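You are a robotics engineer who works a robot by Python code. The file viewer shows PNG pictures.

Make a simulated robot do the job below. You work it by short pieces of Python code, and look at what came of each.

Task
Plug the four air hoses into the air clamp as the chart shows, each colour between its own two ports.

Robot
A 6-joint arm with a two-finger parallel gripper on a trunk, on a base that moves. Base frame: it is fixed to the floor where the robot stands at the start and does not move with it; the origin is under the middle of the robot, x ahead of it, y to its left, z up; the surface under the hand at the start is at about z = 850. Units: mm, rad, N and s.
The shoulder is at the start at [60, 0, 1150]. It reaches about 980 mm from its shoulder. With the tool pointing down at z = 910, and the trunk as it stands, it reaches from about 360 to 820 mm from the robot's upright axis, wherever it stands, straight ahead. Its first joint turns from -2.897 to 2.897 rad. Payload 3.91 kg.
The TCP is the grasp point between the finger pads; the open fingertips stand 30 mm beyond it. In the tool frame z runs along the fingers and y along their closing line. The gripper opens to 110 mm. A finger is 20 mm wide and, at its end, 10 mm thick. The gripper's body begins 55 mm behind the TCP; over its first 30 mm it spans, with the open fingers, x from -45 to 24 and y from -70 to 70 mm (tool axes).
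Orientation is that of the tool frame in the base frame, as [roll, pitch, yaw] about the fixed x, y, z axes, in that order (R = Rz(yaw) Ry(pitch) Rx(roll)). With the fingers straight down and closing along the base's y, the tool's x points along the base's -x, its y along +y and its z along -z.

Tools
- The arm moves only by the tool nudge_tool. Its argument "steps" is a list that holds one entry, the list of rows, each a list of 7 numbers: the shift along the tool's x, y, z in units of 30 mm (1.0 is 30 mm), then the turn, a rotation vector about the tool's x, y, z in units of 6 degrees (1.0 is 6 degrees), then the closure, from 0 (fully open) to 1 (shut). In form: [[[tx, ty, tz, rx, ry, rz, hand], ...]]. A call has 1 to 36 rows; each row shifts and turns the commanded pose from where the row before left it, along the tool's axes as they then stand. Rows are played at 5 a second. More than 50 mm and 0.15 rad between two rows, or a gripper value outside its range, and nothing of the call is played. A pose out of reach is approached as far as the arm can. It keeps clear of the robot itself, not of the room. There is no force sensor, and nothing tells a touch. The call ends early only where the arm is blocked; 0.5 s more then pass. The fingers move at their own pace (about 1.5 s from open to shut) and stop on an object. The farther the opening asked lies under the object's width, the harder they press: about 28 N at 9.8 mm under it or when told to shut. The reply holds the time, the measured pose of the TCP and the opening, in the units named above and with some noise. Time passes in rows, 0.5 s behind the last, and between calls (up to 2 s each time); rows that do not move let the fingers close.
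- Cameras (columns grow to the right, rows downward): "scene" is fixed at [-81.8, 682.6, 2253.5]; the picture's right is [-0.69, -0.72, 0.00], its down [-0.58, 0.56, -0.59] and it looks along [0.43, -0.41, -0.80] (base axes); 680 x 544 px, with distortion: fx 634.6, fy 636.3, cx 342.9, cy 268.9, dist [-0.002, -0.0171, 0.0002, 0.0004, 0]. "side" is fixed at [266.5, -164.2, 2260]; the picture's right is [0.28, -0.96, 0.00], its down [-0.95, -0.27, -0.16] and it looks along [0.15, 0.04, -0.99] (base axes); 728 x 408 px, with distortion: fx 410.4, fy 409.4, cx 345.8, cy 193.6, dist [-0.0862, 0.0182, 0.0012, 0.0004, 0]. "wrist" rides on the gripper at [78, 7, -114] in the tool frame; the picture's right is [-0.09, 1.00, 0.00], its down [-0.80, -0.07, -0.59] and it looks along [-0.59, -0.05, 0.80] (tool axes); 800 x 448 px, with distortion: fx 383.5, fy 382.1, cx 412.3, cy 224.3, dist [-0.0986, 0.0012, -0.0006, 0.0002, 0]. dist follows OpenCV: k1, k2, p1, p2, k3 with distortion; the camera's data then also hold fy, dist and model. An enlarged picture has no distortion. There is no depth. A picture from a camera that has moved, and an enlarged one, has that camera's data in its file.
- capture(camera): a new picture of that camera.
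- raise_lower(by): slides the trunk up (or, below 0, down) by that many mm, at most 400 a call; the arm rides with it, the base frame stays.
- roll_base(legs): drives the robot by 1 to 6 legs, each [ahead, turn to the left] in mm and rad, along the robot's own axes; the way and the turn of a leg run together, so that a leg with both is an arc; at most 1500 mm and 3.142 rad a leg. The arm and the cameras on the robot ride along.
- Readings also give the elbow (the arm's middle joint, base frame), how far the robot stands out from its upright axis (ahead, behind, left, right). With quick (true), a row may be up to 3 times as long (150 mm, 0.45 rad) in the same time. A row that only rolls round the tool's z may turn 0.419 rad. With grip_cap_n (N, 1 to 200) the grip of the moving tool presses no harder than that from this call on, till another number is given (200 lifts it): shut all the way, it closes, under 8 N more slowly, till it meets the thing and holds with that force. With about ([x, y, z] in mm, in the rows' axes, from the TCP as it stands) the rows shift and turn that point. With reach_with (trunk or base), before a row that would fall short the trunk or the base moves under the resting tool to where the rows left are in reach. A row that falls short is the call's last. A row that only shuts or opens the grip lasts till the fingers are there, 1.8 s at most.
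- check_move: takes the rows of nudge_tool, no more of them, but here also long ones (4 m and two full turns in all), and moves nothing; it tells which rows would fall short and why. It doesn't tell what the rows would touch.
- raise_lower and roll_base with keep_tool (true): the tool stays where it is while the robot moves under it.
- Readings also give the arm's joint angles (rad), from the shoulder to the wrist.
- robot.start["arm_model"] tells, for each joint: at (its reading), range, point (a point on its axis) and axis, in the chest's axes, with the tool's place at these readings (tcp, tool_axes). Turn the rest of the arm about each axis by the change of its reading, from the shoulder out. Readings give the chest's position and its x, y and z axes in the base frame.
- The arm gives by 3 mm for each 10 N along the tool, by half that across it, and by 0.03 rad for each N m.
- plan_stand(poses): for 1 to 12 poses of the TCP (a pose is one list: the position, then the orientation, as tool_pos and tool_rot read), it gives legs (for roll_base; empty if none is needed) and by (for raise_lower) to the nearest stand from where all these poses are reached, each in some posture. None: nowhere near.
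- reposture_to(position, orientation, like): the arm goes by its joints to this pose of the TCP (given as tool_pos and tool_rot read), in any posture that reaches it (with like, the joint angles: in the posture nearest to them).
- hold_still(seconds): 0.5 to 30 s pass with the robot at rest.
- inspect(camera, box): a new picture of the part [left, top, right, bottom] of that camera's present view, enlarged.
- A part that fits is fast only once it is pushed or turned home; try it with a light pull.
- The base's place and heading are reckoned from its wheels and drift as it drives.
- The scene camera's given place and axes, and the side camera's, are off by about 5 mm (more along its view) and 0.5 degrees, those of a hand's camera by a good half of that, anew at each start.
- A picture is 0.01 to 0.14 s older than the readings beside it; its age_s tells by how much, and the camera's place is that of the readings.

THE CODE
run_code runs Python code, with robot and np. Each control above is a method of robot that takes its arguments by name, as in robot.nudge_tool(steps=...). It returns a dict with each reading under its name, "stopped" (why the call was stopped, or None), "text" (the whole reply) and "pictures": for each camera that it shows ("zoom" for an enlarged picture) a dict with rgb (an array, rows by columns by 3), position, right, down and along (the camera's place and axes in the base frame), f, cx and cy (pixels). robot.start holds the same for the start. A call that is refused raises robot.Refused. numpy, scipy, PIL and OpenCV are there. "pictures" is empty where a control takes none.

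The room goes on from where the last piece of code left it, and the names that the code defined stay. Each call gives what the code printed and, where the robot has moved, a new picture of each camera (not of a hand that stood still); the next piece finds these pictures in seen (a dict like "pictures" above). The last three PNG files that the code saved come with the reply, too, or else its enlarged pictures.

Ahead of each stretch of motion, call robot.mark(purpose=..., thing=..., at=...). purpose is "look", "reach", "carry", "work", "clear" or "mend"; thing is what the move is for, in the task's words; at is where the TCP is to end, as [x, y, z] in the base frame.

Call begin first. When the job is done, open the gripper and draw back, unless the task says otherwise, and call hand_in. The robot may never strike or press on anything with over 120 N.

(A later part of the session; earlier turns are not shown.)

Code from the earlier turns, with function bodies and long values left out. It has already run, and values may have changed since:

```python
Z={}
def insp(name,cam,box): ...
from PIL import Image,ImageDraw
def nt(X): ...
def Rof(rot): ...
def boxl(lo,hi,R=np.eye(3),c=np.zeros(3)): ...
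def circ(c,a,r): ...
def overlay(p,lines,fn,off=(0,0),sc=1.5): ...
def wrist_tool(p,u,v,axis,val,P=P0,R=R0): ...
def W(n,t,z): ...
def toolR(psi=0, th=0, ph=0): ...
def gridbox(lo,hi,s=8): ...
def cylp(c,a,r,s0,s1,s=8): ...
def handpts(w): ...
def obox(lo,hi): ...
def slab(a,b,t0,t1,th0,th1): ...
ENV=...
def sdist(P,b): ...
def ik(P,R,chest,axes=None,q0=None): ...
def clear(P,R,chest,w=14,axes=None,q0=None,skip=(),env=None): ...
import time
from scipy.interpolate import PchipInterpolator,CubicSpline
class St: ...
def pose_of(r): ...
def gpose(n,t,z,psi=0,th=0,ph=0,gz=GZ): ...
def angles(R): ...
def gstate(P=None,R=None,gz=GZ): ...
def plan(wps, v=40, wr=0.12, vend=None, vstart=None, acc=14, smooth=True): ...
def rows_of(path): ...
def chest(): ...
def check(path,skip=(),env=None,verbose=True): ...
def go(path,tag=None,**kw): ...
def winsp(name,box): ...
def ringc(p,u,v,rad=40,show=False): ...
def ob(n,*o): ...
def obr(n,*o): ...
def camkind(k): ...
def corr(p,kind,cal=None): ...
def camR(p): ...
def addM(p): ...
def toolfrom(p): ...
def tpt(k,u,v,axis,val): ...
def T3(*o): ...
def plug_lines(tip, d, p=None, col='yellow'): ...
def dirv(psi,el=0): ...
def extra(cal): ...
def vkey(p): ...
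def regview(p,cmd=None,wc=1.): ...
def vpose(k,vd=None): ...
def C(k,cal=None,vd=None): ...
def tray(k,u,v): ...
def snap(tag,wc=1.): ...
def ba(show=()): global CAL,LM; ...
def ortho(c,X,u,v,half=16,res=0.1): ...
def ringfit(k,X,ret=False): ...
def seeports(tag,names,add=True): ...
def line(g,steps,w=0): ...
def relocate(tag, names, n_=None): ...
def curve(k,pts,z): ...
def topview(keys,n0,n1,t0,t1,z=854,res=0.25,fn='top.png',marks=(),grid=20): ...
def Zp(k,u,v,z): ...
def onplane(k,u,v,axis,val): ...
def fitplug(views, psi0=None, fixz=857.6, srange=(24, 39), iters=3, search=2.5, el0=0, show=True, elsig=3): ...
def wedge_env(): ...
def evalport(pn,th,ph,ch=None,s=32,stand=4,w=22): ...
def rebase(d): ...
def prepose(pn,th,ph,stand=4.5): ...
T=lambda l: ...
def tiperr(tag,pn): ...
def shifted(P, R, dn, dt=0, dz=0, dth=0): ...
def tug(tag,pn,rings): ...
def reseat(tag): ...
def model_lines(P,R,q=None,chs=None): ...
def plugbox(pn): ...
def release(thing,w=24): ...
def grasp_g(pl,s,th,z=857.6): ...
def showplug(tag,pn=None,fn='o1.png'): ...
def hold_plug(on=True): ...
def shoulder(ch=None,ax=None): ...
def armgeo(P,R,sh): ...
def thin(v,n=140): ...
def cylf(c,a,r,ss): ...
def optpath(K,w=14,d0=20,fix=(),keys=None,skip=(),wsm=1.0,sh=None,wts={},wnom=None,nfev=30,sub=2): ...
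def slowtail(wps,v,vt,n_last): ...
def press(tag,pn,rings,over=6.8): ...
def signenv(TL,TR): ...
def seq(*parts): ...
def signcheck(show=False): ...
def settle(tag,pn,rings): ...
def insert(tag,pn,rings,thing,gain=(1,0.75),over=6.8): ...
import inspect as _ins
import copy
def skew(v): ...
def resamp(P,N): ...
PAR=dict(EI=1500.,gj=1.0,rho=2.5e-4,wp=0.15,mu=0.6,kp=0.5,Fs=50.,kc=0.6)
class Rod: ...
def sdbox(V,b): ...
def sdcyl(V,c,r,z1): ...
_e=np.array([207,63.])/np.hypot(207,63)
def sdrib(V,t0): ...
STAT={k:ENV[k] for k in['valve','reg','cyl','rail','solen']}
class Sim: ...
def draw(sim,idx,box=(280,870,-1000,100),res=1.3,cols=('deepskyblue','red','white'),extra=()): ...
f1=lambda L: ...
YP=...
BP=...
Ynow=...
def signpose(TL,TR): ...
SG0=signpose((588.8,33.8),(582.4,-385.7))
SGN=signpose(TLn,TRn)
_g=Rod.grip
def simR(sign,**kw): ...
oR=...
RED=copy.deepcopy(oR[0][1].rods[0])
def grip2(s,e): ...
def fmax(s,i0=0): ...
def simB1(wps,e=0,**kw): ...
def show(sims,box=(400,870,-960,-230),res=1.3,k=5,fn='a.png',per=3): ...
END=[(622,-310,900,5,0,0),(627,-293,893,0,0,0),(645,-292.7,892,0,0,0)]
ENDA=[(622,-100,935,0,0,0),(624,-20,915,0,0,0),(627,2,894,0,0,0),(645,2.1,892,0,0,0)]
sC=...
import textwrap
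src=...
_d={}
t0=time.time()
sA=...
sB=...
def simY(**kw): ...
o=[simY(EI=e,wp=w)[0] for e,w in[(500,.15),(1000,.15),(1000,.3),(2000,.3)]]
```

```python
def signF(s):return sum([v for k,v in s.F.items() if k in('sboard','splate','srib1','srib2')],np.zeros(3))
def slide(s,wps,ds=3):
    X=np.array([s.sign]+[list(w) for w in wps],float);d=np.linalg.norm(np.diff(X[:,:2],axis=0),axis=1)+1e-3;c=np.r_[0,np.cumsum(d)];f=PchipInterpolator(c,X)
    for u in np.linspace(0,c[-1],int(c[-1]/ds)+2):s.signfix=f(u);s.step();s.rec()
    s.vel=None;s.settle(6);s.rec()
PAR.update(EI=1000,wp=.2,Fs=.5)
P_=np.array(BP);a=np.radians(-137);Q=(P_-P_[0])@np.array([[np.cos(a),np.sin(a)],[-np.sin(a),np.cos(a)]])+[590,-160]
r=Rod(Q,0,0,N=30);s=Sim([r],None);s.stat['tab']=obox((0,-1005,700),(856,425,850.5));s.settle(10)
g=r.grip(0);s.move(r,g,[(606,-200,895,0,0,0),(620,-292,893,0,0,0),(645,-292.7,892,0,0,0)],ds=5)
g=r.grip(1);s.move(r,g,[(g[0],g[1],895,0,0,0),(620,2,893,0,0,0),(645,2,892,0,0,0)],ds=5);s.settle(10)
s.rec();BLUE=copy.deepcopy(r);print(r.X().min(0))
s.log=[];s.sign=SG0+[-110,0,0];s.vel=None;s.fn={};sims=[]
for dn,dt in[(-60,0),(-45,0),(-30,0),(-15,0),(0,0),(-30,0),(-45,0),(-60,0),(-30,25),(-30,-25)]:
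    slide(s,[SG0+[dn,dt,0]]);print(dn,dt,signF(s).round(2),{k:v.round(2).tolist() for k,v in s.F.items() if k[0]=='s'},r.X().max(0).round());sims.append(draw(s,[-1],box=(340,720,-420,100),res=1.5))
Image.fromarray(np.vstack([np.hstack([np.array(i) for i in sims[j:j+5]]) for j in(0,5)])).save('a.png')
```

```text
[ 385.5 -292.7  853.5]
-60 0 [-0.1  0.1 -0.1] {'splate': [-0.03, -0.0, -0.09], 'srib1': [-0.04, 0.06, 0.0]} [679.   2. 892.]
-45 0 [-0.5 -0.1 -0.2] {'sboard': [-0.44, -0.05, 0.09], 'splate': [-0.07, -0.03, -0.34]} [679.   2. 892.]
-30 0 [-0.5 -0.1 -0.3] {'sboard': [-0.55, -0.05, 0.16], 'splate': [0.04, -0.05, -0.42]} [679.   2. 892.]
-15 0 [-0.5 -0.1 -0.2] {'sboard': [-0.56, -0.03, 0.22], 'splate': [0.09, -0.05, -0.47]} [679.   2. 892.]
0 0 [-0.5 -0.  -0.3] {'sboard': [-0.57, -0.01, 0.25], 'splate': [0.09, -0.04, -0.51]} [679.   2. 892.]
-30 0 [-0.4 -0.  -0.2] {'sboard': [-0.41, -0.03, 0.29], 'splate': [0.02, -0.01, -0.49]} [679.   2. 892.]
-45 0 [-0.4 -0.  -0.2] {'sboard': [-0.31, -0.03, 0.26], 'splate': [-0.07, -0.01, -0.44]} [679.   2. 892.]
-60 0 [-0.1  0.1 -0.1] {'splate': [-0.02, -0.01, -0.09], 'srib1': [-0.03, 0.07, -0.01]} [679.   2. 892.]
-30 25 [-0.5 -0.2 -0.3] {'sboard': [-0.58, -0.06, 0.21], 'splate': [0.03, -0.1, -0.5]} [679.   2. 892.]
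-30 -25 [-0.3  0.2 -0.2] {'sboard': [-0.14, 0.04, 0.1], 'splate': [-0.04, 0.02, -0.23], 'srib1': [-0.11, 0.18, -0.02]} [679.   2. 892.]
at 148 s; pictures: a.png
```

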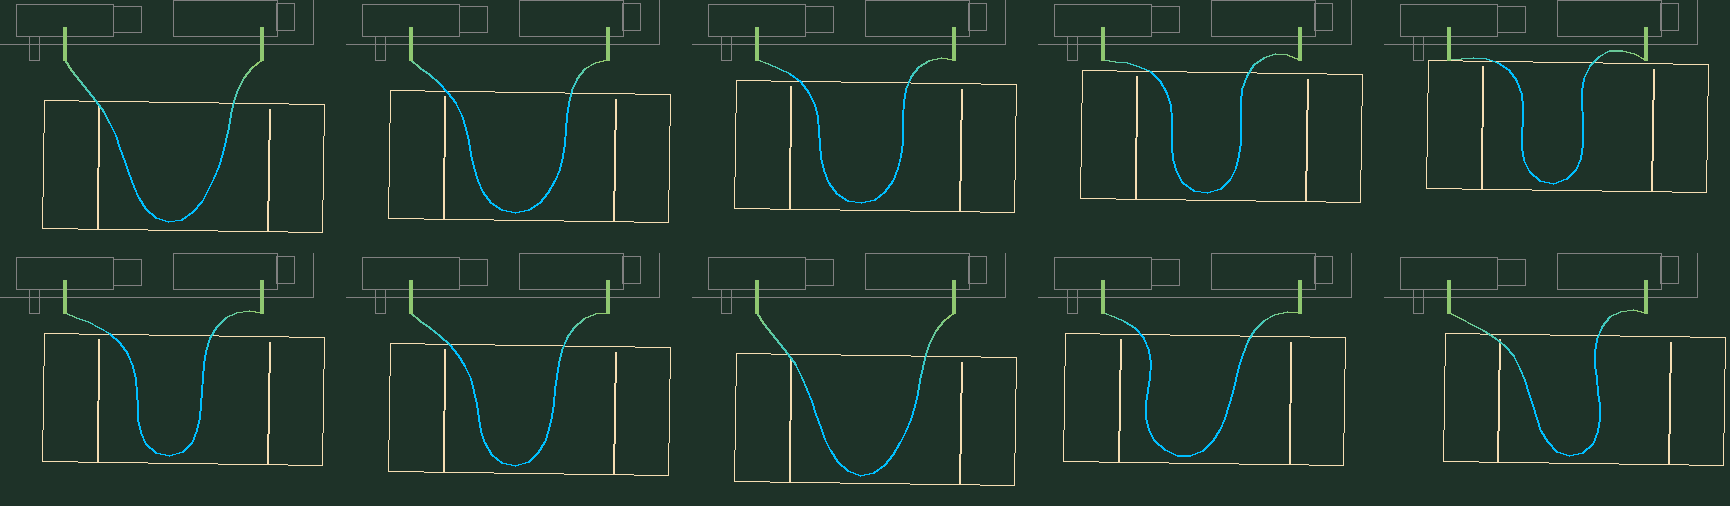

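```python
t0=time.time();ims=[];RS={}
for name,wp in dict(a=[SG0+[-16,-20,0.02],SG0+[-25,0,0]],b=[SG0+[-70,-45,0.03],SG0+[-75,-5,0],SG0+[-25,0,0]],c=[SG0+[-90,-45,0.03],SG0+[-95,-5,0],SG0+[-25,0,0]],d=[SG0+[-55,-35,0.03],SG0+[-60,25,0],SG0+[-25,0,0]]).items():
    r=copy.deepcopy(RED);s=Sim([r],SGN);s.settle(10);s.rec();slide(s,wp,ds=3);print(name,signF(s).round(2),fmax(s),r.X().min(0).round(),r.X().max(0).round());RS[name]=s
    ims.append(np.array(draw(s,list(np.linspace(0,len(s.log)-1,6).astype(int)),box=(400,700,-220,80),res=.7,cols=('red',))))
Image.fromarray(np.hstack(ims)).save('a.png');print(time.time()-t0);print(RED.X().round())
insp('k8','side',[225,225,375,375]);Image.fromarray(Z['k8']['rgb']).save('b.png')
insp('k9','scene',[280,230,600,544]);Image.fromarray(Z['k9']['rgb']).save('c.png')
```

```text
a [-0.2 -0.3  0.1] {'end00': 0.99, 'end01': 0.75, 'splate': 0.34, 'srib1': 0.93} [ 520. -183.  862.] [679. -29. 935.]
b [-0.3 -0.3  0. ] {'end00': 0.71, 'end01': 0.67, 'splate': 0.2, 'srib1': 0.6} [ 522. -183.  856.] [679. -26. 926.]
c [-0.  0. -0.] {'end00': 0.48, 'end01': 0.66, 'splate': 0.02, 'srib1': 0.55} [ 495. -183.  856.] [679. -43. 892.]
d [-0.3 -0.4 -0. ] {'end00': 0.57, 'end01': 1.08, 'splate': 0.11, 'srib1': 0.95} [ 521. -183.  857.] [679. -26. 928.]
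18.525890111923218
[[ 679.  -43.  892.]
 [ 629.  -43.  892.]
 [ 614.  -50.  887.]
 [ 601.  -60.  882.]
 [ 589.  -71.  877.]
 [ 577.  -82.  874.]
 [ 563.  -92.  870.]
 [ 547.  -98.  867.]
 [ 530.  -99.  865.]
 [ 514.  -93.  864.]
 [ 503.  -79.  865.]
 [ 503.  -63.  867.]
 [ 514.  -50.  869.]
 [ 531.  -50.  872.]
 [ 546.  -57.  874.]
 [ 559.  -68.  876.]
 [ 572.  -79.  879.]
 [ 583.  -92.  881.]
 [ 594. -105.  883.]
 [ 603. -120.  884.]
 [ 610. -135.  886.]
 [ 617. -151.  887.]
 [ 623. -167.  889.]
 [ 629. -183.  892.]
 [ 679. -183.  892.]]
at 148 s; pictures: a.png, b.png, c.png
```

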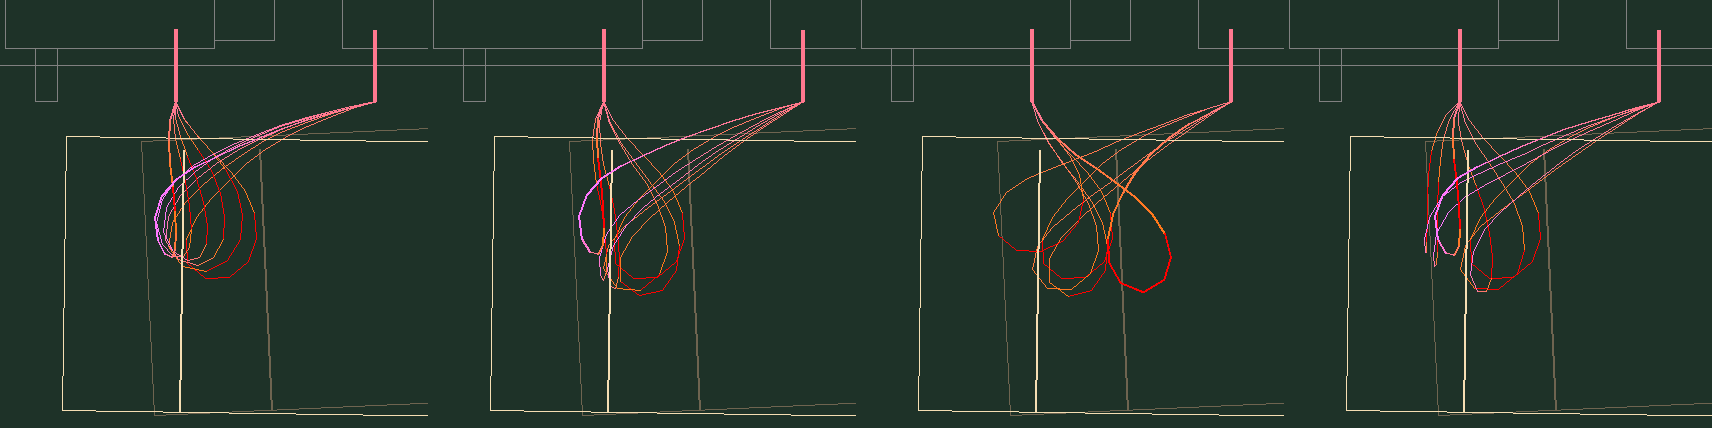

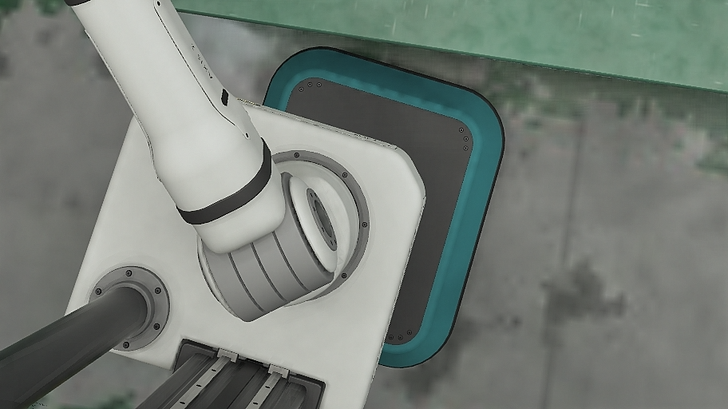

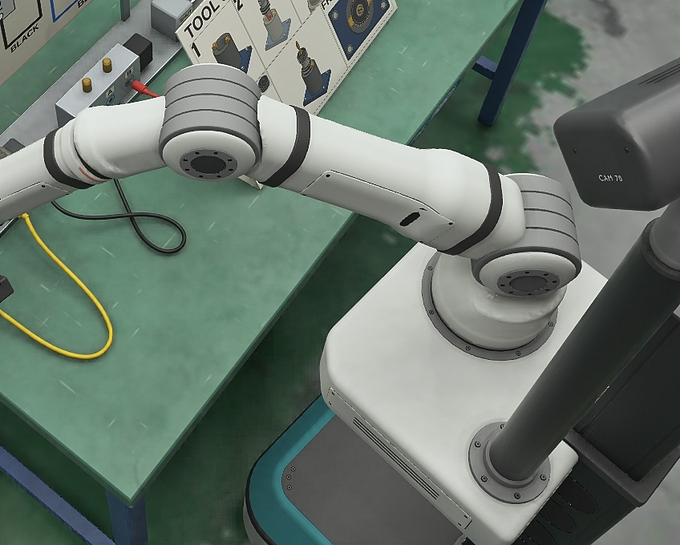

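```python
END=[(635,-305,980,0,0,0),(627,-293,900,0,0,0),(645,-292.7,892,0,0,0)]
def arc1(h):
    return {300:[(578,-676,900,135,0,0),(590,-660,1060,110,0,0),(605,-570,1160,70,0,0),(630,-440,1150,30,0,0),(640,-345,1070,10,0,0)],
    400:[(578,-676,900,135,0,0),(585,-680,1100,110,0,0),(600,-630,1250,70,0,0),(630,-490,1235,35,0,0),(642,-365,1110,10,0,0)]}[h]+END
def simB1(wps,e=0,ds=6,**kw):
    PAR.update(kw);r=Rod(BP,137,137,N=26);s=Sim([r],SGN);s.settle(12);g=r.grip(e);s.rec()
    g=s.move(r,g,wps,ds=ds);s.vel=None;s.settle(5);s.rec()
    dn=[sdcyl(r.A@X[0],np.array([753,-598.]),19,874)[0].min()-3 for X,_,_ in s.log]
    print(kw,r.plug(1-e).round(),fmax(s),'nut gap %.0f end %.0f'%(min(dn),dn[-1]));return s
t0=time.time();sims=[]
for h in(300,400):
    for e,w in[(700,.25),(1000,.15),(2500,.2)]:sims.append(simB1(arc1(h),EI=e,wp=w,Fs=e*7e-4))
print(time.time()-t0);show(sims,k=8)
```

```text
{'EI': 700, 'wp': 0.25, 'Fs': 0.49} [ 554. -713.  857.  138.   -2.] {'end00': 0.06, 'nut': 0.02} nut gap 0 end 0
{'EI': 1000, 'wp': 0.15, 'Fs': 0.7} [ 540. -690.  857. -105.   -2.] {'end00': 0.07, 'nut': 0} nut gap 0 end 63
{'EI': 2500, 'wp': 0.2, 'Fs': 1.75} [ 541. -672.  857.  -96.   -1.] {'end00': 0.12} nut gap 4 end 5
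{'EI': 700, 'wp': 0.25, 'Fs': 0.49} [ 549. -698.  857. -120.   -2.] {'end00': 0.06} nut gap 54 end 74
{'EI': 1000, 'wp': 0.15, 'Fs': 0.7} [ 543. -680.  857. -104.   -1.] {'end00': 0.07} nut gap 62 end 78
{'EI': 2500, 'wp': 0.2, 'Fs': 1.75} [ 548. -671.  857.  -93.   -1.] {'end00': 0.12} nut gap 6 end 6
76.57670092582703
at 148 s; pictures: a.png
```

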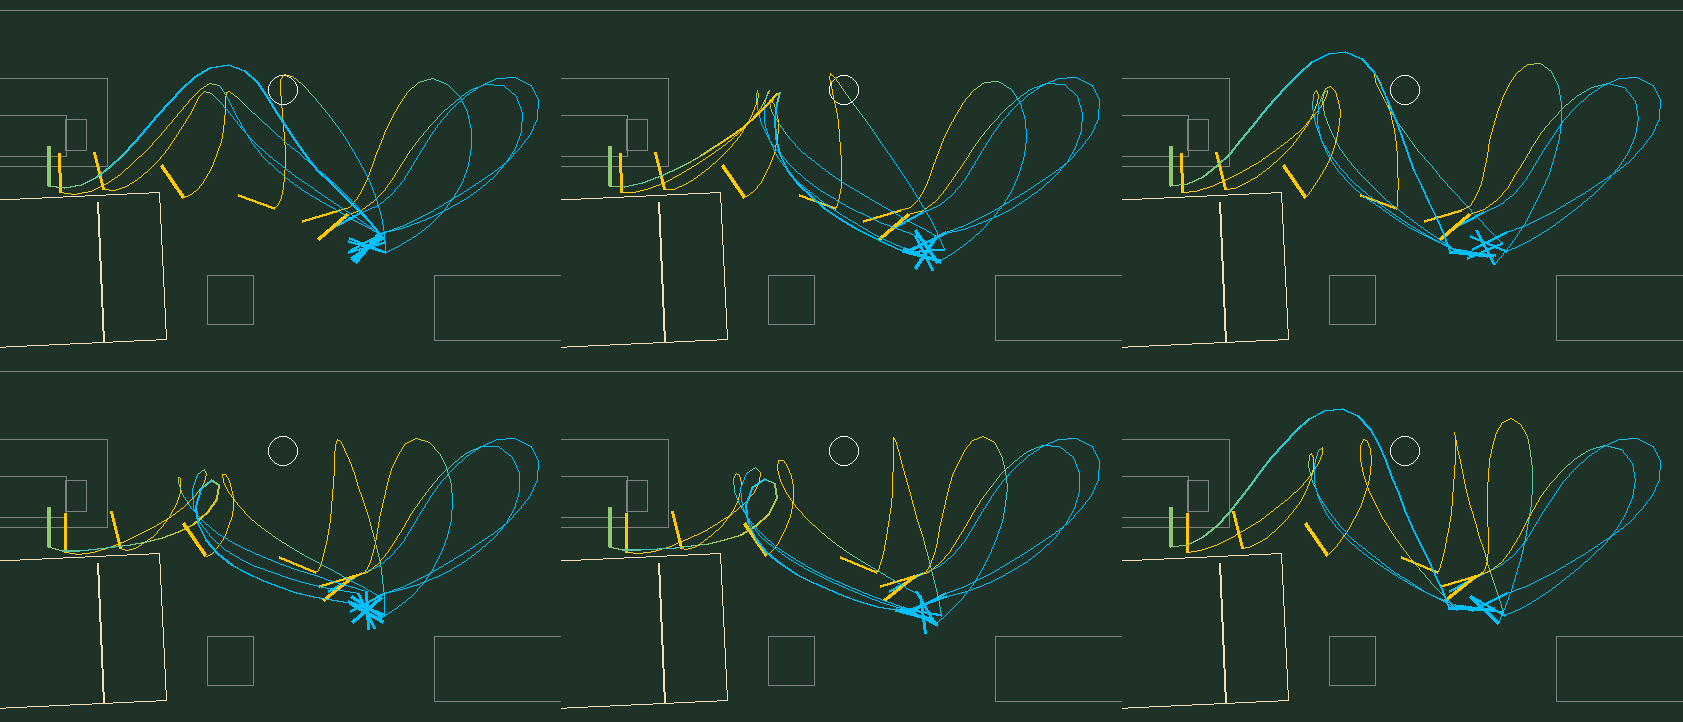

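```python
def simB2(s1,H=1280,ds=6,sign=None,red=None,**kw):
    PAR.update(kw);r=copy.deepcopy(s1.rods[0]);s=Sim([r]+([copy.deepcopy(red)] if red else []),s1.sign if sign is None else sign);s.settle(4);g=r.grip(1);s.rec();h=g[3]
    wps=[(g[0]+3,g[1]+3,900,h,0,0),(595,-650,850+(H-850)*.6,h*.8,0,0),(630,-510,850+(H-850)*.92,h*.45,0,0),(638,-300,H,h*.15,0,0),(638,-100,850+(H-850)*.85,0,0,0),(635,-10,1070,0,0,0),(628,2,950,0,0,0),(627,2,894,0,0,0),(645,2.1,892,0,0,0)]
    s.move(r,g,wps,ds=ds);s.vel=None;s.settle(5);s.rec();print(kw,H,fmax(s),'sign',((s.sign-SG0)*[1,1,57]).round(),signF(s).round(2));return s
t0=time.time();sims2=[]
for i,(e,w) in[(0,(700,.25)),(4,(1000,.15)),(5,(2500,.2))]:
    for H in(1150,1300):sims2.append(simB2(sims[i],H,EI=e,wp=w,Fs=e*7e-4))
print(time.time()-t0);show(sims2,k=9,box=(380,870,-780,60),res=1.0,per=2)
```

```text
{'EI': 700, 'wp': 0.25, 'Fs': 0.49} 1150 {'end00': 0.08, 'nut': 0.03, 'end01': 0.11, 'sboard': 0.04, 'srib2': 0.02} sign [-16. -54.   3.] [-0.  0.  0.]
{'EI': 700, 'wp': 0.25, 'Fs': 0.49} 1300 {'end00': 0.13, 'nut': 0.03, 'end01': 1.5, 'sboard': 2.03} sign [-14.  88.  29.] [-0.   0.2 -0.1]
{'EI': 1000, 'wp': 0.15, 'Fs': 0.7} 1150 {'end00': 0.09, 'end01': 0.09, 'cyl': 0.02, 'solen': 0.05, 'valve': 0.06} sign [-16. -54.   3.] [0. 0. 0.]
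{'EI': 1000, 'wp': 0.15, 'Fs': 0.7} 1300 {'end00': 0.06, 'end01': 0.17, 'solen': 0.05, 'valve': 0.06} sign [-16. -54.   3.] [0. 0. 0.]
{'EI': 2500, 'wp': 0.2, 'Fs': 1.75} 1150 {'end00': 0.09, 'end01': 0.1, 'solen': 0.08, 'cyl': 0.11} sign [-16. -54.   3.] [0. 0. 0.]
{'EI': 2500, 'wp': 0.2, 'Fs': 1.75} 1300 {'end00': 0.08, 'end01': 0.1, 'solen': 0.06, 'cyl': 0.13} sign [-16. -54.   3.] [0. 0. 0.]
76.45230984687805
at 148 s; pictures: a.png
```

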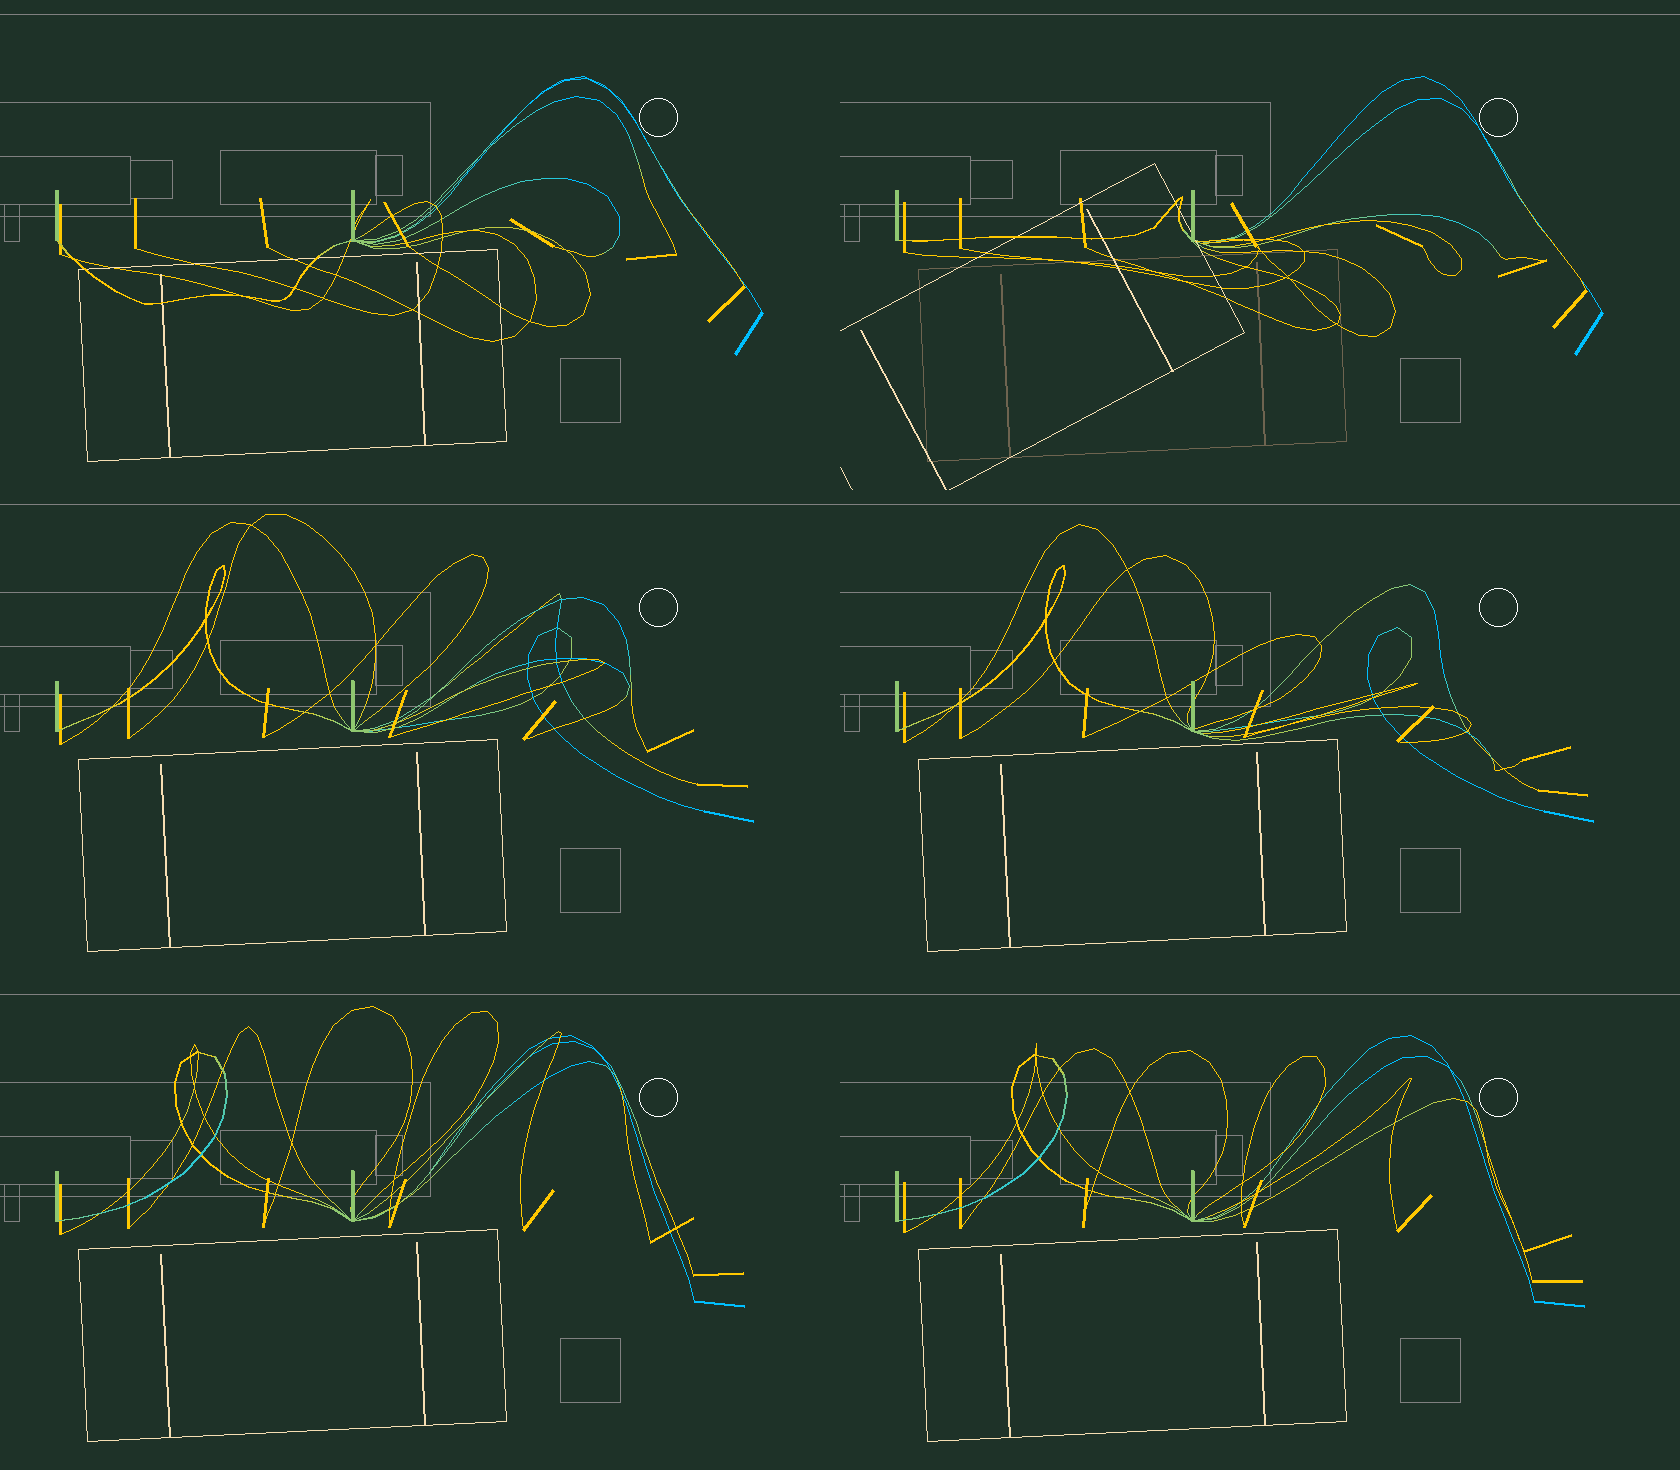

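```python
print('post',nt(Zp('k2',374,61,862)),nt(Zp('k1',181,274,862)))
print('pad',T3('k2',524,113,'k1',336,157) if False else '', nt(Zp('k2',523,140,910)),nt(Zp('k2',526,112,910)),nt(Zp('k1',334,158,910)),nt(Zp('k1',360,170,910)))
STAT['chart']=ENV['chart'];STAT['post']=obox((752,-147,850),(768,-131,1000));STAT['rod']=obox((678,-343,862),(718,-315,910));STAT['plugB']=ENV['plugB'];STAT['plugS']=ENV['plugS']
STAT['hoseR']=ENV['hoseR'];STAT.pop('hoseR')
def arc1(h,e):
    p0=[(578,-676,900,135,0,0),(552,-705,900,135,0,0)][e]
    return [p0]+{150:[(600,-620,1000,100,0,0),(640,-500,1020,50,0,0),(660,-390,1010,15,0,0)],300:[(590,-660,1060,110,0,0),(615,-570,1160,70,0,0),(655,-440,1150,30,0,0),(660,-345,1070,10,0,0)]}[h]+END
t0=time.time();sims4=[]
for h in(150,300):
    for e,w in[(700,.25),(1000,.15),(2500,.2)]:sims4.append(simB1(arc1(h,1),e=1,EI=e,wp=w,Fs=e*7e-4))
print(time.time()-t0);show(sims4,k=8)
```

```text
post [ 734.6 -256.8  862. ] [ 735.9 -257.4  862. ]
pad  [ 620.9 -431.9  910. ] [ 655.3 -435.9  910. ] [ 656.2 -439.1  910. ] [ 624.6 -437.7  910. ]
{'EI': 700, 'wp': 0.25, 'Fs': 0.49} [ 585. -686.  857.  117.   -2.] {'end01': 0.2, 'nut': 0.25} nut gap -0 end -0
{'EI': 1000, 'wp': 0.15, 'Fs': 0.7} [ 562. -656.  857. -130.   -1.] {'end01': 0.42, 'nut': 0.46} nut gap -1 end 51
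{'EI': 2500, 'wp': 0.2, 'Fs': 1.75} [ 572. -606.  857. -100.   -0.] {'end01': 0.18, 'nut': 0.47} nut gap -0 end 89
{'EI': 700, 'wp': 0.25, 'Fs': 0.49} [ 588. -664.  857. -131.   -2.] {'end01': 0.09} nut gap 28 end 83
{'EI': 1000, 'wp': 0.15, 'Fs': 0.7} [ 581. -654.  857. -112.   -0.] {'end01': 0.1} nut gap 51 end 84
{'EI': 2500, 'wp': 0.2, 'Fs': 1.75} [ 583. -649.  857. -101.   -2.] {'end01': 0.14} nut gap 71 end 84
55.49776768684387
at 148 s; pictures: a.png
```

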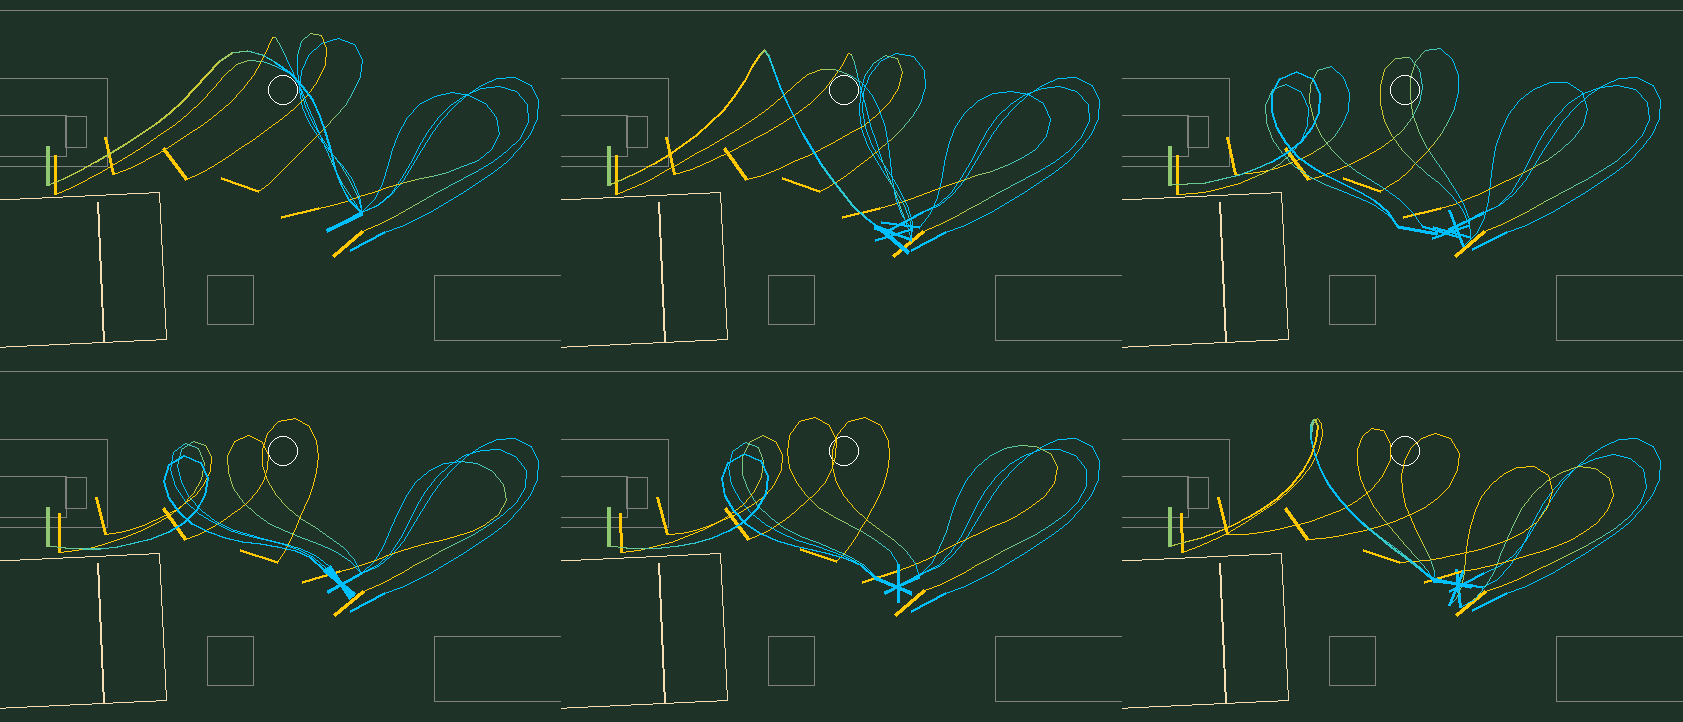

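```python
STAT['post']=obox((755,-160,850),(771,-144,1000))
def simB2(s1,H=1150,nn=680,ds=6,sign=None,red=None,e=0,**kw):
    PAR.update(kw);r=copy.deepcopy(s1.rods[0]);s=Sim([r]+([copy.deepcopy(red)] if red else []),s1.sign if sign is None else sign);s.settle(4);g=r.grip(e);s.rec();h=g[3]
    wps=[(g[0]+3,g[1]+3,900,h,0,0),((g[0]+nn)/2,-600,850+(H-850)*.6,h*.8,0,0),(nn,-480,850+(H-850)*.92,h*.45,0,0),(nn,-300,H,h*.15,0,0),(660,-130,850+(H-850)*.85,0,0,0),(638,-20,850+(H-850)*.55,0,0,0),(628,2,930,0,0,0),(627,2,894,0,0,0),(645,2.1,892,0,0,0)]
    s.move(r,g,wps,ds=ds);s.vel=None;s.settle(5);s.rec();print(kw,H,fmax(s),'sign',((s.sign-SG0)*[1,1,57]).round(),signF(s).round(2),'zmax',r.X()[:,2].max().round());return s
t0=time.time();sims2=[]
for i,(e,w) in[(3,(700,.25)),(4,(1000,.15)),(5,(2500,.2))]:
    for H in(1020,1170):sims2.append(simB2(sims4[i],H,EI=e,wp=w,Fs=e*7e-4))
print(time.time()-t0);show(sims2,k=9,box=(400,870,-720,60),res=1.3,per=3)
```

```text
{'EI': 700, 'wp': 0.25, 'Fs': 0.49} 1020 {'end01': 0.32, 'end00': 0.41, 'cyl': 0.65, 'rail': 0.07, 'solen': 0.01, 'plugB': 0.28} sign [-16. -54.   3.] [0. 0. 0.] zmax 944.0
{'EI': 700, 'wp': 0.25, 'Fs': 0.49} 1170 {'end01': 0.09, 'end00': 0.66, 'cyl': 0.11, 'chart': 0.62, 'valve': 0.27, 'plugB': 0.41} sign [-16. -54.   3.] [0. 0. 0.] zmax 1004.0
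{'EI': 1000, 'wp': 0.15, 'Fs': 0.7} 1020 {'end01': 0.47, 'end00': 0.51, 'rail': 0.09, 'cyl': 0.92, 'solen': 0.01, 'plugB': 0.4} sign [-16. -54.   3.] [0. 0. 0.] zmax 945.0
{'EI': 1000, 'wp': 0.15, 'Fs': 0.7} 1170 {'end01': 0.37, 'end00': 0.6, 'cyl': 0.09, 'chart': 0.57, 'plugB': 0.31, 'valve': 0.01} sign [-16. -54.   3.] [0. 0. 0.] zmax 1048.0
{'EI': 2500, 'wp': 0.2, 'Fs': 1.75} 1020 {'end01': 1.09, 'end00': 1.3, 'cyl': 1.65, 'rail': 0.21, 'valve': 0.45, 'solen': 0.46, 'post': 0.59, 'plugB': 0.02} sign [-16. -54.   3.] [0. 0. 0.] zmax 948.0
{'EI': 2500, 'wp': 0.2, 'Fs': 1.75} 1170 {'end01': 0.31, 'end00': 2.9, 'cyl': 0.26, 'chart': 0.58, 'valve': 2.89} sign [-16. -54.   3.] [0. 0. 0.] zmax 1081.0
87.54408288002014
at 148 s; pictures: a.png
```

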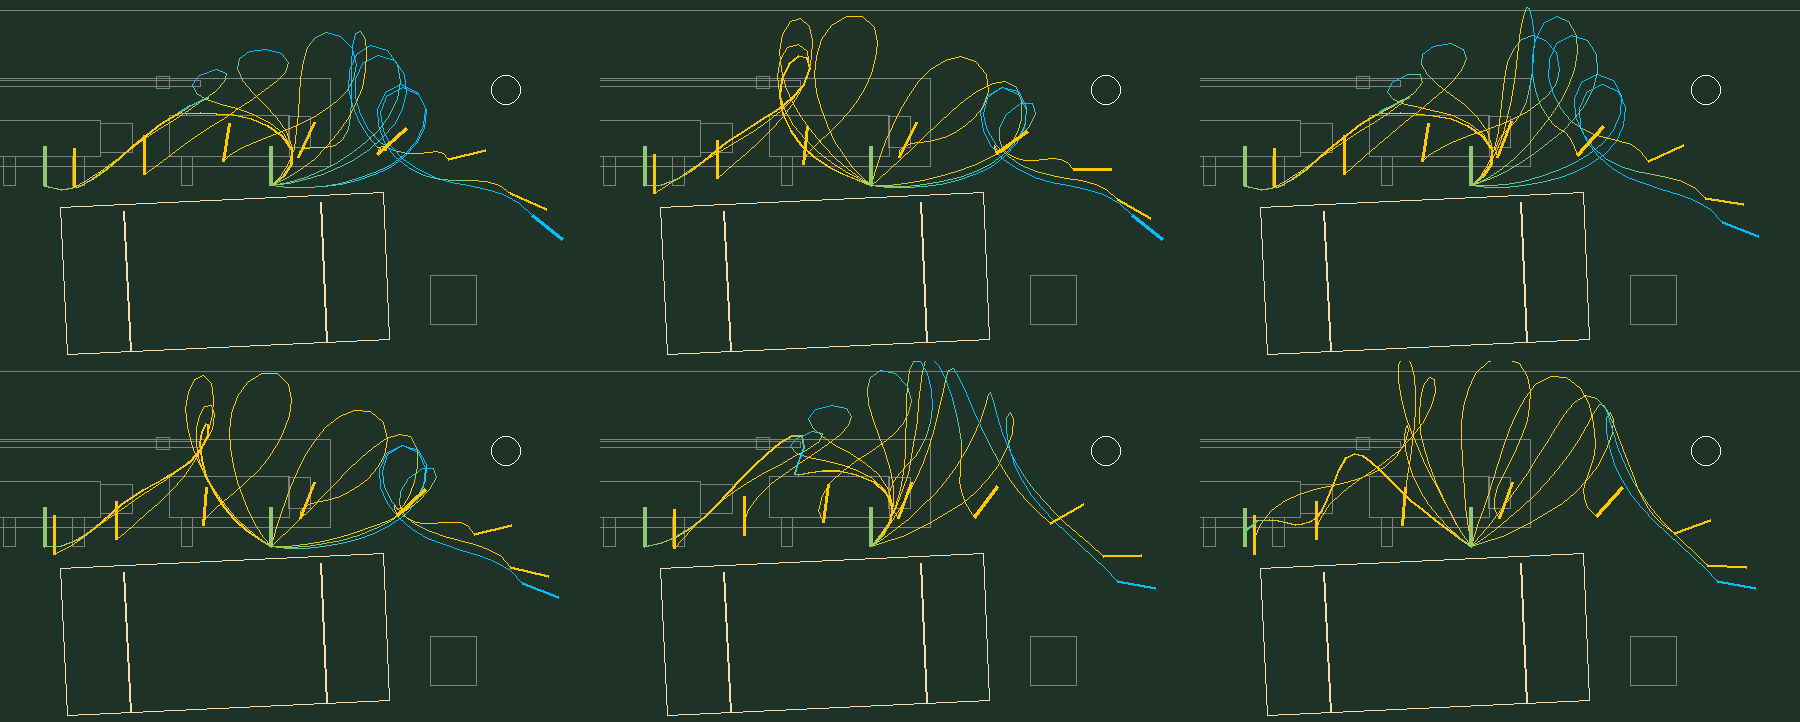

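```python
def arcA(e):
    p0=[(578,-676,900,135,0,0),(552,-705,900,135,0,0)][e]
    return [p0,(590,-660,1060,110,0,0),(615,-570,1160,70,0,0),(650,-440,1150,30,0,0),(645,-320,1050,5,0,0),(632,-200,965,0,0,0),(628,-80,940,0,0,0),(627,-5,915,0,0,0),(627,2,894,0,0,0),(645,2.1,892,0,0,0)]
def phase2(s1,e,ds=5,**kw):
    PAR.update(kw);r=copy.deepcopy(s1.rods[0]);s=Sim([r],s1.sign);s.settle(4);g=r.grip(e);s.rec();h=g[3]
    wps=[(g[0]+3,g[1]+3,895,h,0,0),(615,(g[1]-293)/2,915,h*.5,0,0),(625,-305,905,0,0,0),(627,-293,893,0,0,0),(645,-292.7,892,0,0,0)]
    s.move(r,g,wps,ds=ds);s.vel=None;s.settle(5);s.rec();print('  ph2',fmax(s),'sign',((s.sign-SG0)*[1,1,57]).round(),signF(s).round(2),'zmax',r.X()[:,2].max().round());return s
PS=[(700,.25),(1000,.15),(2500,.2)]
t0=time.time();F2=[];F2b=[]
for e,w in PS:
    F2.append(simB1(arcA(1),e=1,EI=e,wp=w,Fs=e*7e-4));F2b.append(phase2(F2[-1],0))
print(time.time()-t0);show(F2+F2b,k=7,box=(380,870,-800,60),res=1.45)
```

```text
{'EI': 700, 'wp': 0.25, 'Fs': 0.49} [ 596. -596.  857. -109.   -1.] {'end01': 0.43, 'srib2': 0.14, 'splate': 0.04} nut gap 28 end 122
  ph2 {'end01': 0.21, 'splate': 0.12, 'srib2': 0.6, 'end00': 0.4, 'srib1': 0.22, 'sboard': 0.38} sign [-16. -54.   4.] [-0.2  0.  -0.1] zmax 892.0
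{'EI': 1000, 'wp': 0.15, 'Fs': 0.7} [ 596. -563.  857. -102.   -1.] {'end01': 0.91, 'srib2': 0.8} nut gap 51 end 139
  ph2 {'end01': 0.74, 'srib2': 0.83, 'end00': 0.51, 'rail': 0.37, 'rod': 0.33, 'plugB': 0.08, 'plugS': 0.63, 'cyl': 0.02} sign [-31. 100.  25.] [-0.3  0.2 -0.2] zmax 926.0
{'EI': 2500, 'wp': 0.2, 'Fs': 1.75} [ 622. -504.  857. -103.   -3.] {'end01': 2.41, 'srib1': 0.13, 'srib2': 0.94} nut gap 77 end 131
  ph2 {'end01': 0.23, 'srib1': 0.1, 'srib2': 1.98, 'end00': 1.77, 'sboard': 0.27} sign [-74.  79.  23.] [-1.  1.  0.] zmax 953.0
79.73487091064453
at 148 s; pictures: a.png
```

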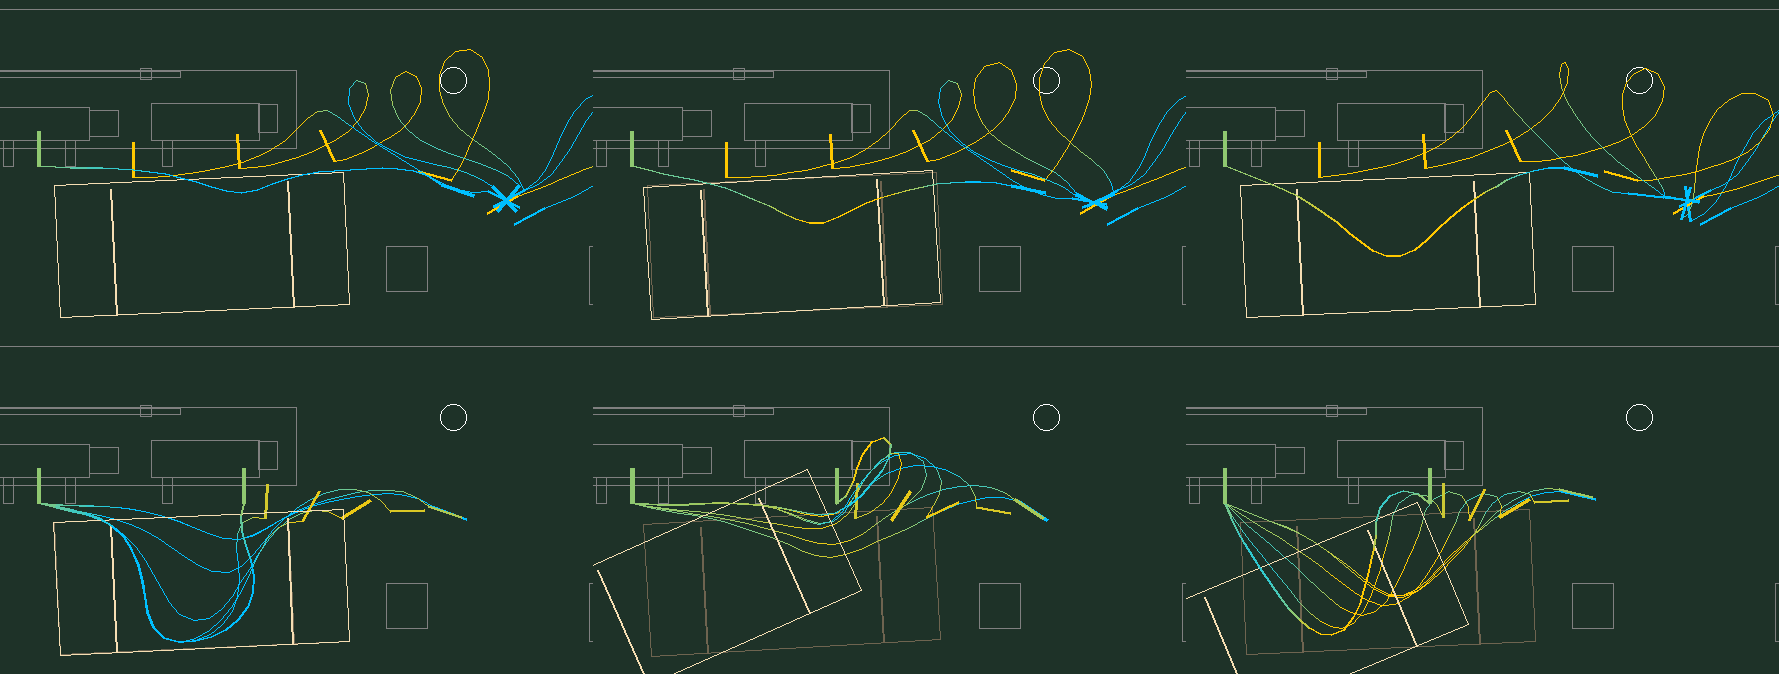

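```python
t0=time.time();F3=[];F3b=[]
for e,w in PS:
    F3.append(simB1(arcA(0),e=0,EI=e,wp=w,Fs=e*7e-4));F3b.append(phase2(F3[-1],1))
print(time.time()-t0);show(F3+F3b,k=7,box=(380,870,-800,60),res=1.45,fn='b.png')
```

```text
{'EI': 700, 'wp': 0.25, 'Fs': 0.49} [ 562. -589.  857.  -95.   -1.] {'end00': 0.23, 'nut': 0.03, 'rail': 0.04, 'splate': 0.06} nut gap -0 end 168
  ph2 {'end00': 0.2, 'rail': 0.18, 'splate': 0.15, 'end01': 0.35, 'srib2': 0.48} sign [-16. -54.   4.] [-0.1  0.  -0.2] zmax 926.0
{'EI': 1000, 'wp': 0.15, 'Fs': 0.7} [ 546. -574.  857.  -92.   -0.] {'end00': 0.15, 'nut': 0.03, 'rod': 0.01, 'rail': 0.03, 'cyl': 0.06, 'splate': 0.02, 'plugS': 0.01} nut gap -1 end 186
  ph2 {'end00': 0.2, 'cyl': 0.2, 'rail': 0.09, 'splate': 0.22, 'end01': 0.46, 'srib2': 0.67} sign [-16. -54.   4.] [-0.1 -0.1 -0.2] zmax 923.0
{'EI': 2500, 'wp': 0.2, 'Fs': 1.75} [ 519. -558.  857.  -89.   -1.] {'end00': 0.32, 'cyl': 0.18, 'rod': 0.07, 'splate': 0.02, 'rail': 0.05, 'stand': 0.06, 'plugS': 0.1} nut gap 3 end 212
  ph2 {'end00': 0.5, 'cyl': 0.54, 'rail': 0.2, 'stand': 0.1, 'splate': 0.31, 'srib2': 1.57, 'end01': 1.03, 'plugS': 0} sign [-16. -54.   4.] [-0.1 -0.1 -0.5] zmax 918.0
71.41221165657043
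at 148 s; pictures: b.png
```

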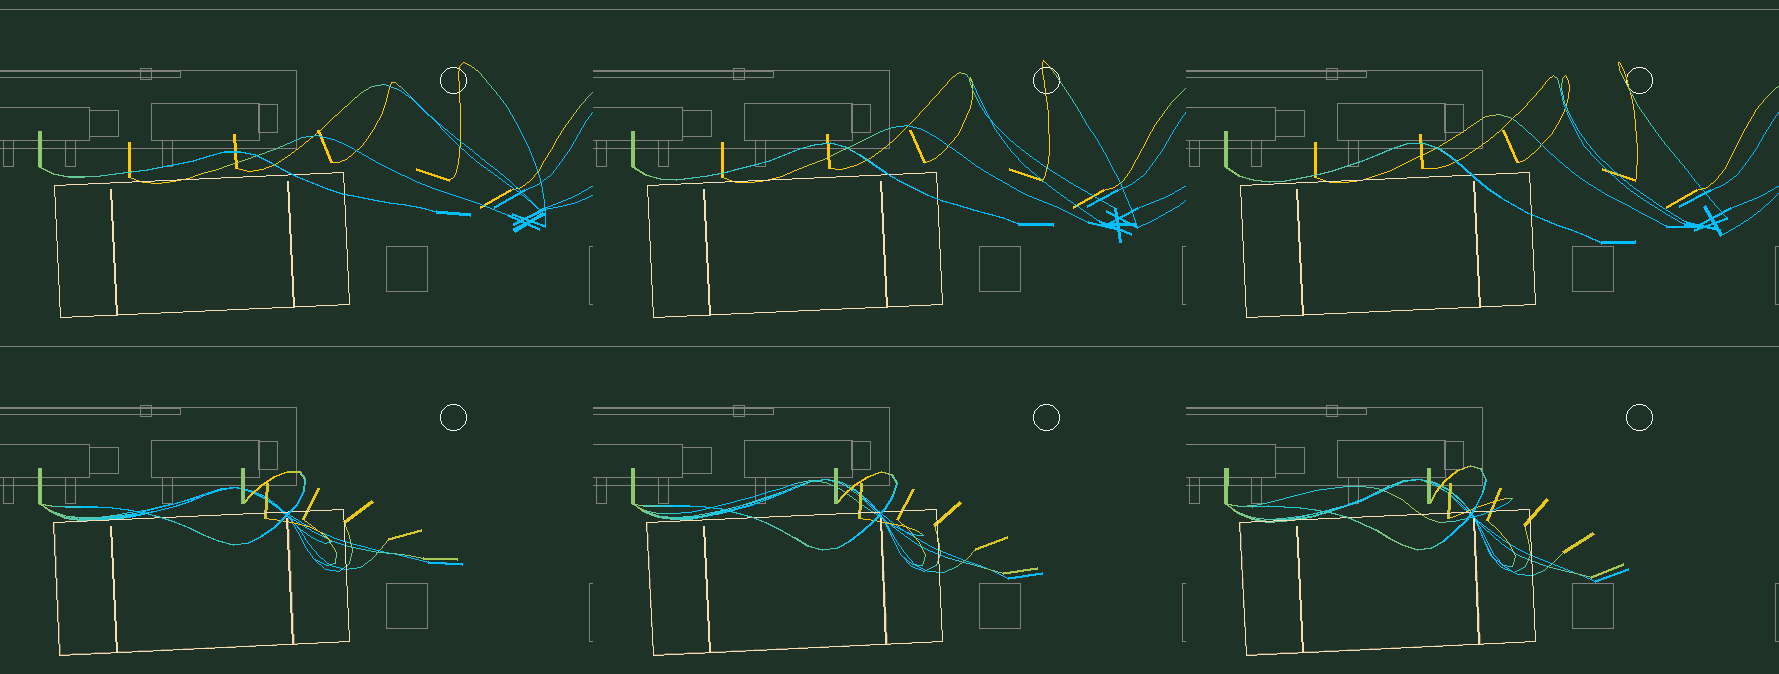

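```python
def sdrib(V,t0):
    a=(V[:,0]-32)*_e[0]+(V[:,2]-853)*_e[1]+7;b=V[:,1]-t0;o=np.c_[np.maximum(a,0),b];do=np.linalg.norm(o,axis=1)+1e-9;g=o/do[:,None];d=do-7
    d[(V[:,0]<-151+(V[:,2]-852)*.574)|(V[:,2]>1060)]=99
    return d,np.c_[g[:,0]*_e[0],g[:,1],g[:,0]*_e[1]]
def arcA(e=1):
    return [(552,-705,900,135,0,0),(590,-660,1060,110,0,0),(615,-570,1160,70,0,0),(650,-440,1150,30,0,0),(645,-320,1050,5,0,0),(632,-200,965,0,0,0),(628,-80,940,0,0,0),(627,-5,915,0,0,0),(627,2,894,0,0,0),(645,2.1,892,0,0,0)]
def phase2(s1,e,ds=5,**kw):
    PAR.update(kw);r=copy.deepcopy(s1.rods[0]);s=Sim([r],s1.sign);s.settle(4);g=r.grip(e);s.rec();h=g[3]
    wps=[(g[0]+3,g[1]+3,895,h,0,0),(640,(g[1]-293)/2,925,h*.55,0,0),(628,-315,910,-5,0,0),(627,-293,893,0,0,0),(645,-292.7,892,0,0,0)]
    s.move(r,g,wps,ds=ds);s.vel=None;s.settle(5);s.rec();print('  ph2',fmax(s),'sign',((s.sign-SG0)*[1,1,57]).round(),signF(s).round(2),'zmax',r.X()[:,2].max().round());return s
t0=time.time();F2=[];F2b=[]
for e,w in PS:
    F2.append(simB1(arcA(1),e=1,EI=e,wp=w,Fs=e*8e-4));F2b.append(phase2(F2[-1],0))
print(time.time()-t0);show(F2+F2b,k=7,box=(380,870,-800,60),res=1.45)
```

```text
{'EI': 700, 'wp': 0.25, 'Fs': 0.56} [ 596. -596.  857. -109.   -1.] {'end01': 0.21, 'srib2': 0.09, 'splate': 0.04} nut gap 28 end 122
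  ph2 {'end01': 0.25, 'splate': 0.11, 'srib2': 0.05, 'end00': 0.38, 'srib1': 0.15, 'sboard': 0.35} sign [-16. -54.   4.] [-0.2  0.  -0.1] zmax 892.0
{'EI': 1000, 'wp': 0.15, 'Fs': 0.8} [ 605. -566.  857. -121.   -1.] {'end01': 0.12, 'srib2': 0.1, 'splate': 0.01} nut gap 51 end 122
  ph2 {'end01': 0.19, 'splate': 0.12, 'srib2': 0.08, 'end00': 0.49, 'srib1': 0.22, 'sboard': 0.43} sign [-16. -54.   4.] [-0.3  0.  -0.2] zmax 892.0
{'EI': 2500, 'wp': 0.2, 'Fs': 2.0} [ 604. -525.  857. -117.   -0.] {'end01': 0.17, 'srib2': 0.1, 'srib1': 0.07} nut gap 77 end 144
  ph2 {'end01': 0.33, 'srib1': 0.49, 'srib2': 0.1, 'end00': 0.59, 'sboard': 0.41, 'splate': 0.13} sign [-16. -54.   4.] [-0.7  0.4 -0.2] zmax 947.0
55.13022494316101
at 148 s; pictures: a.png
```

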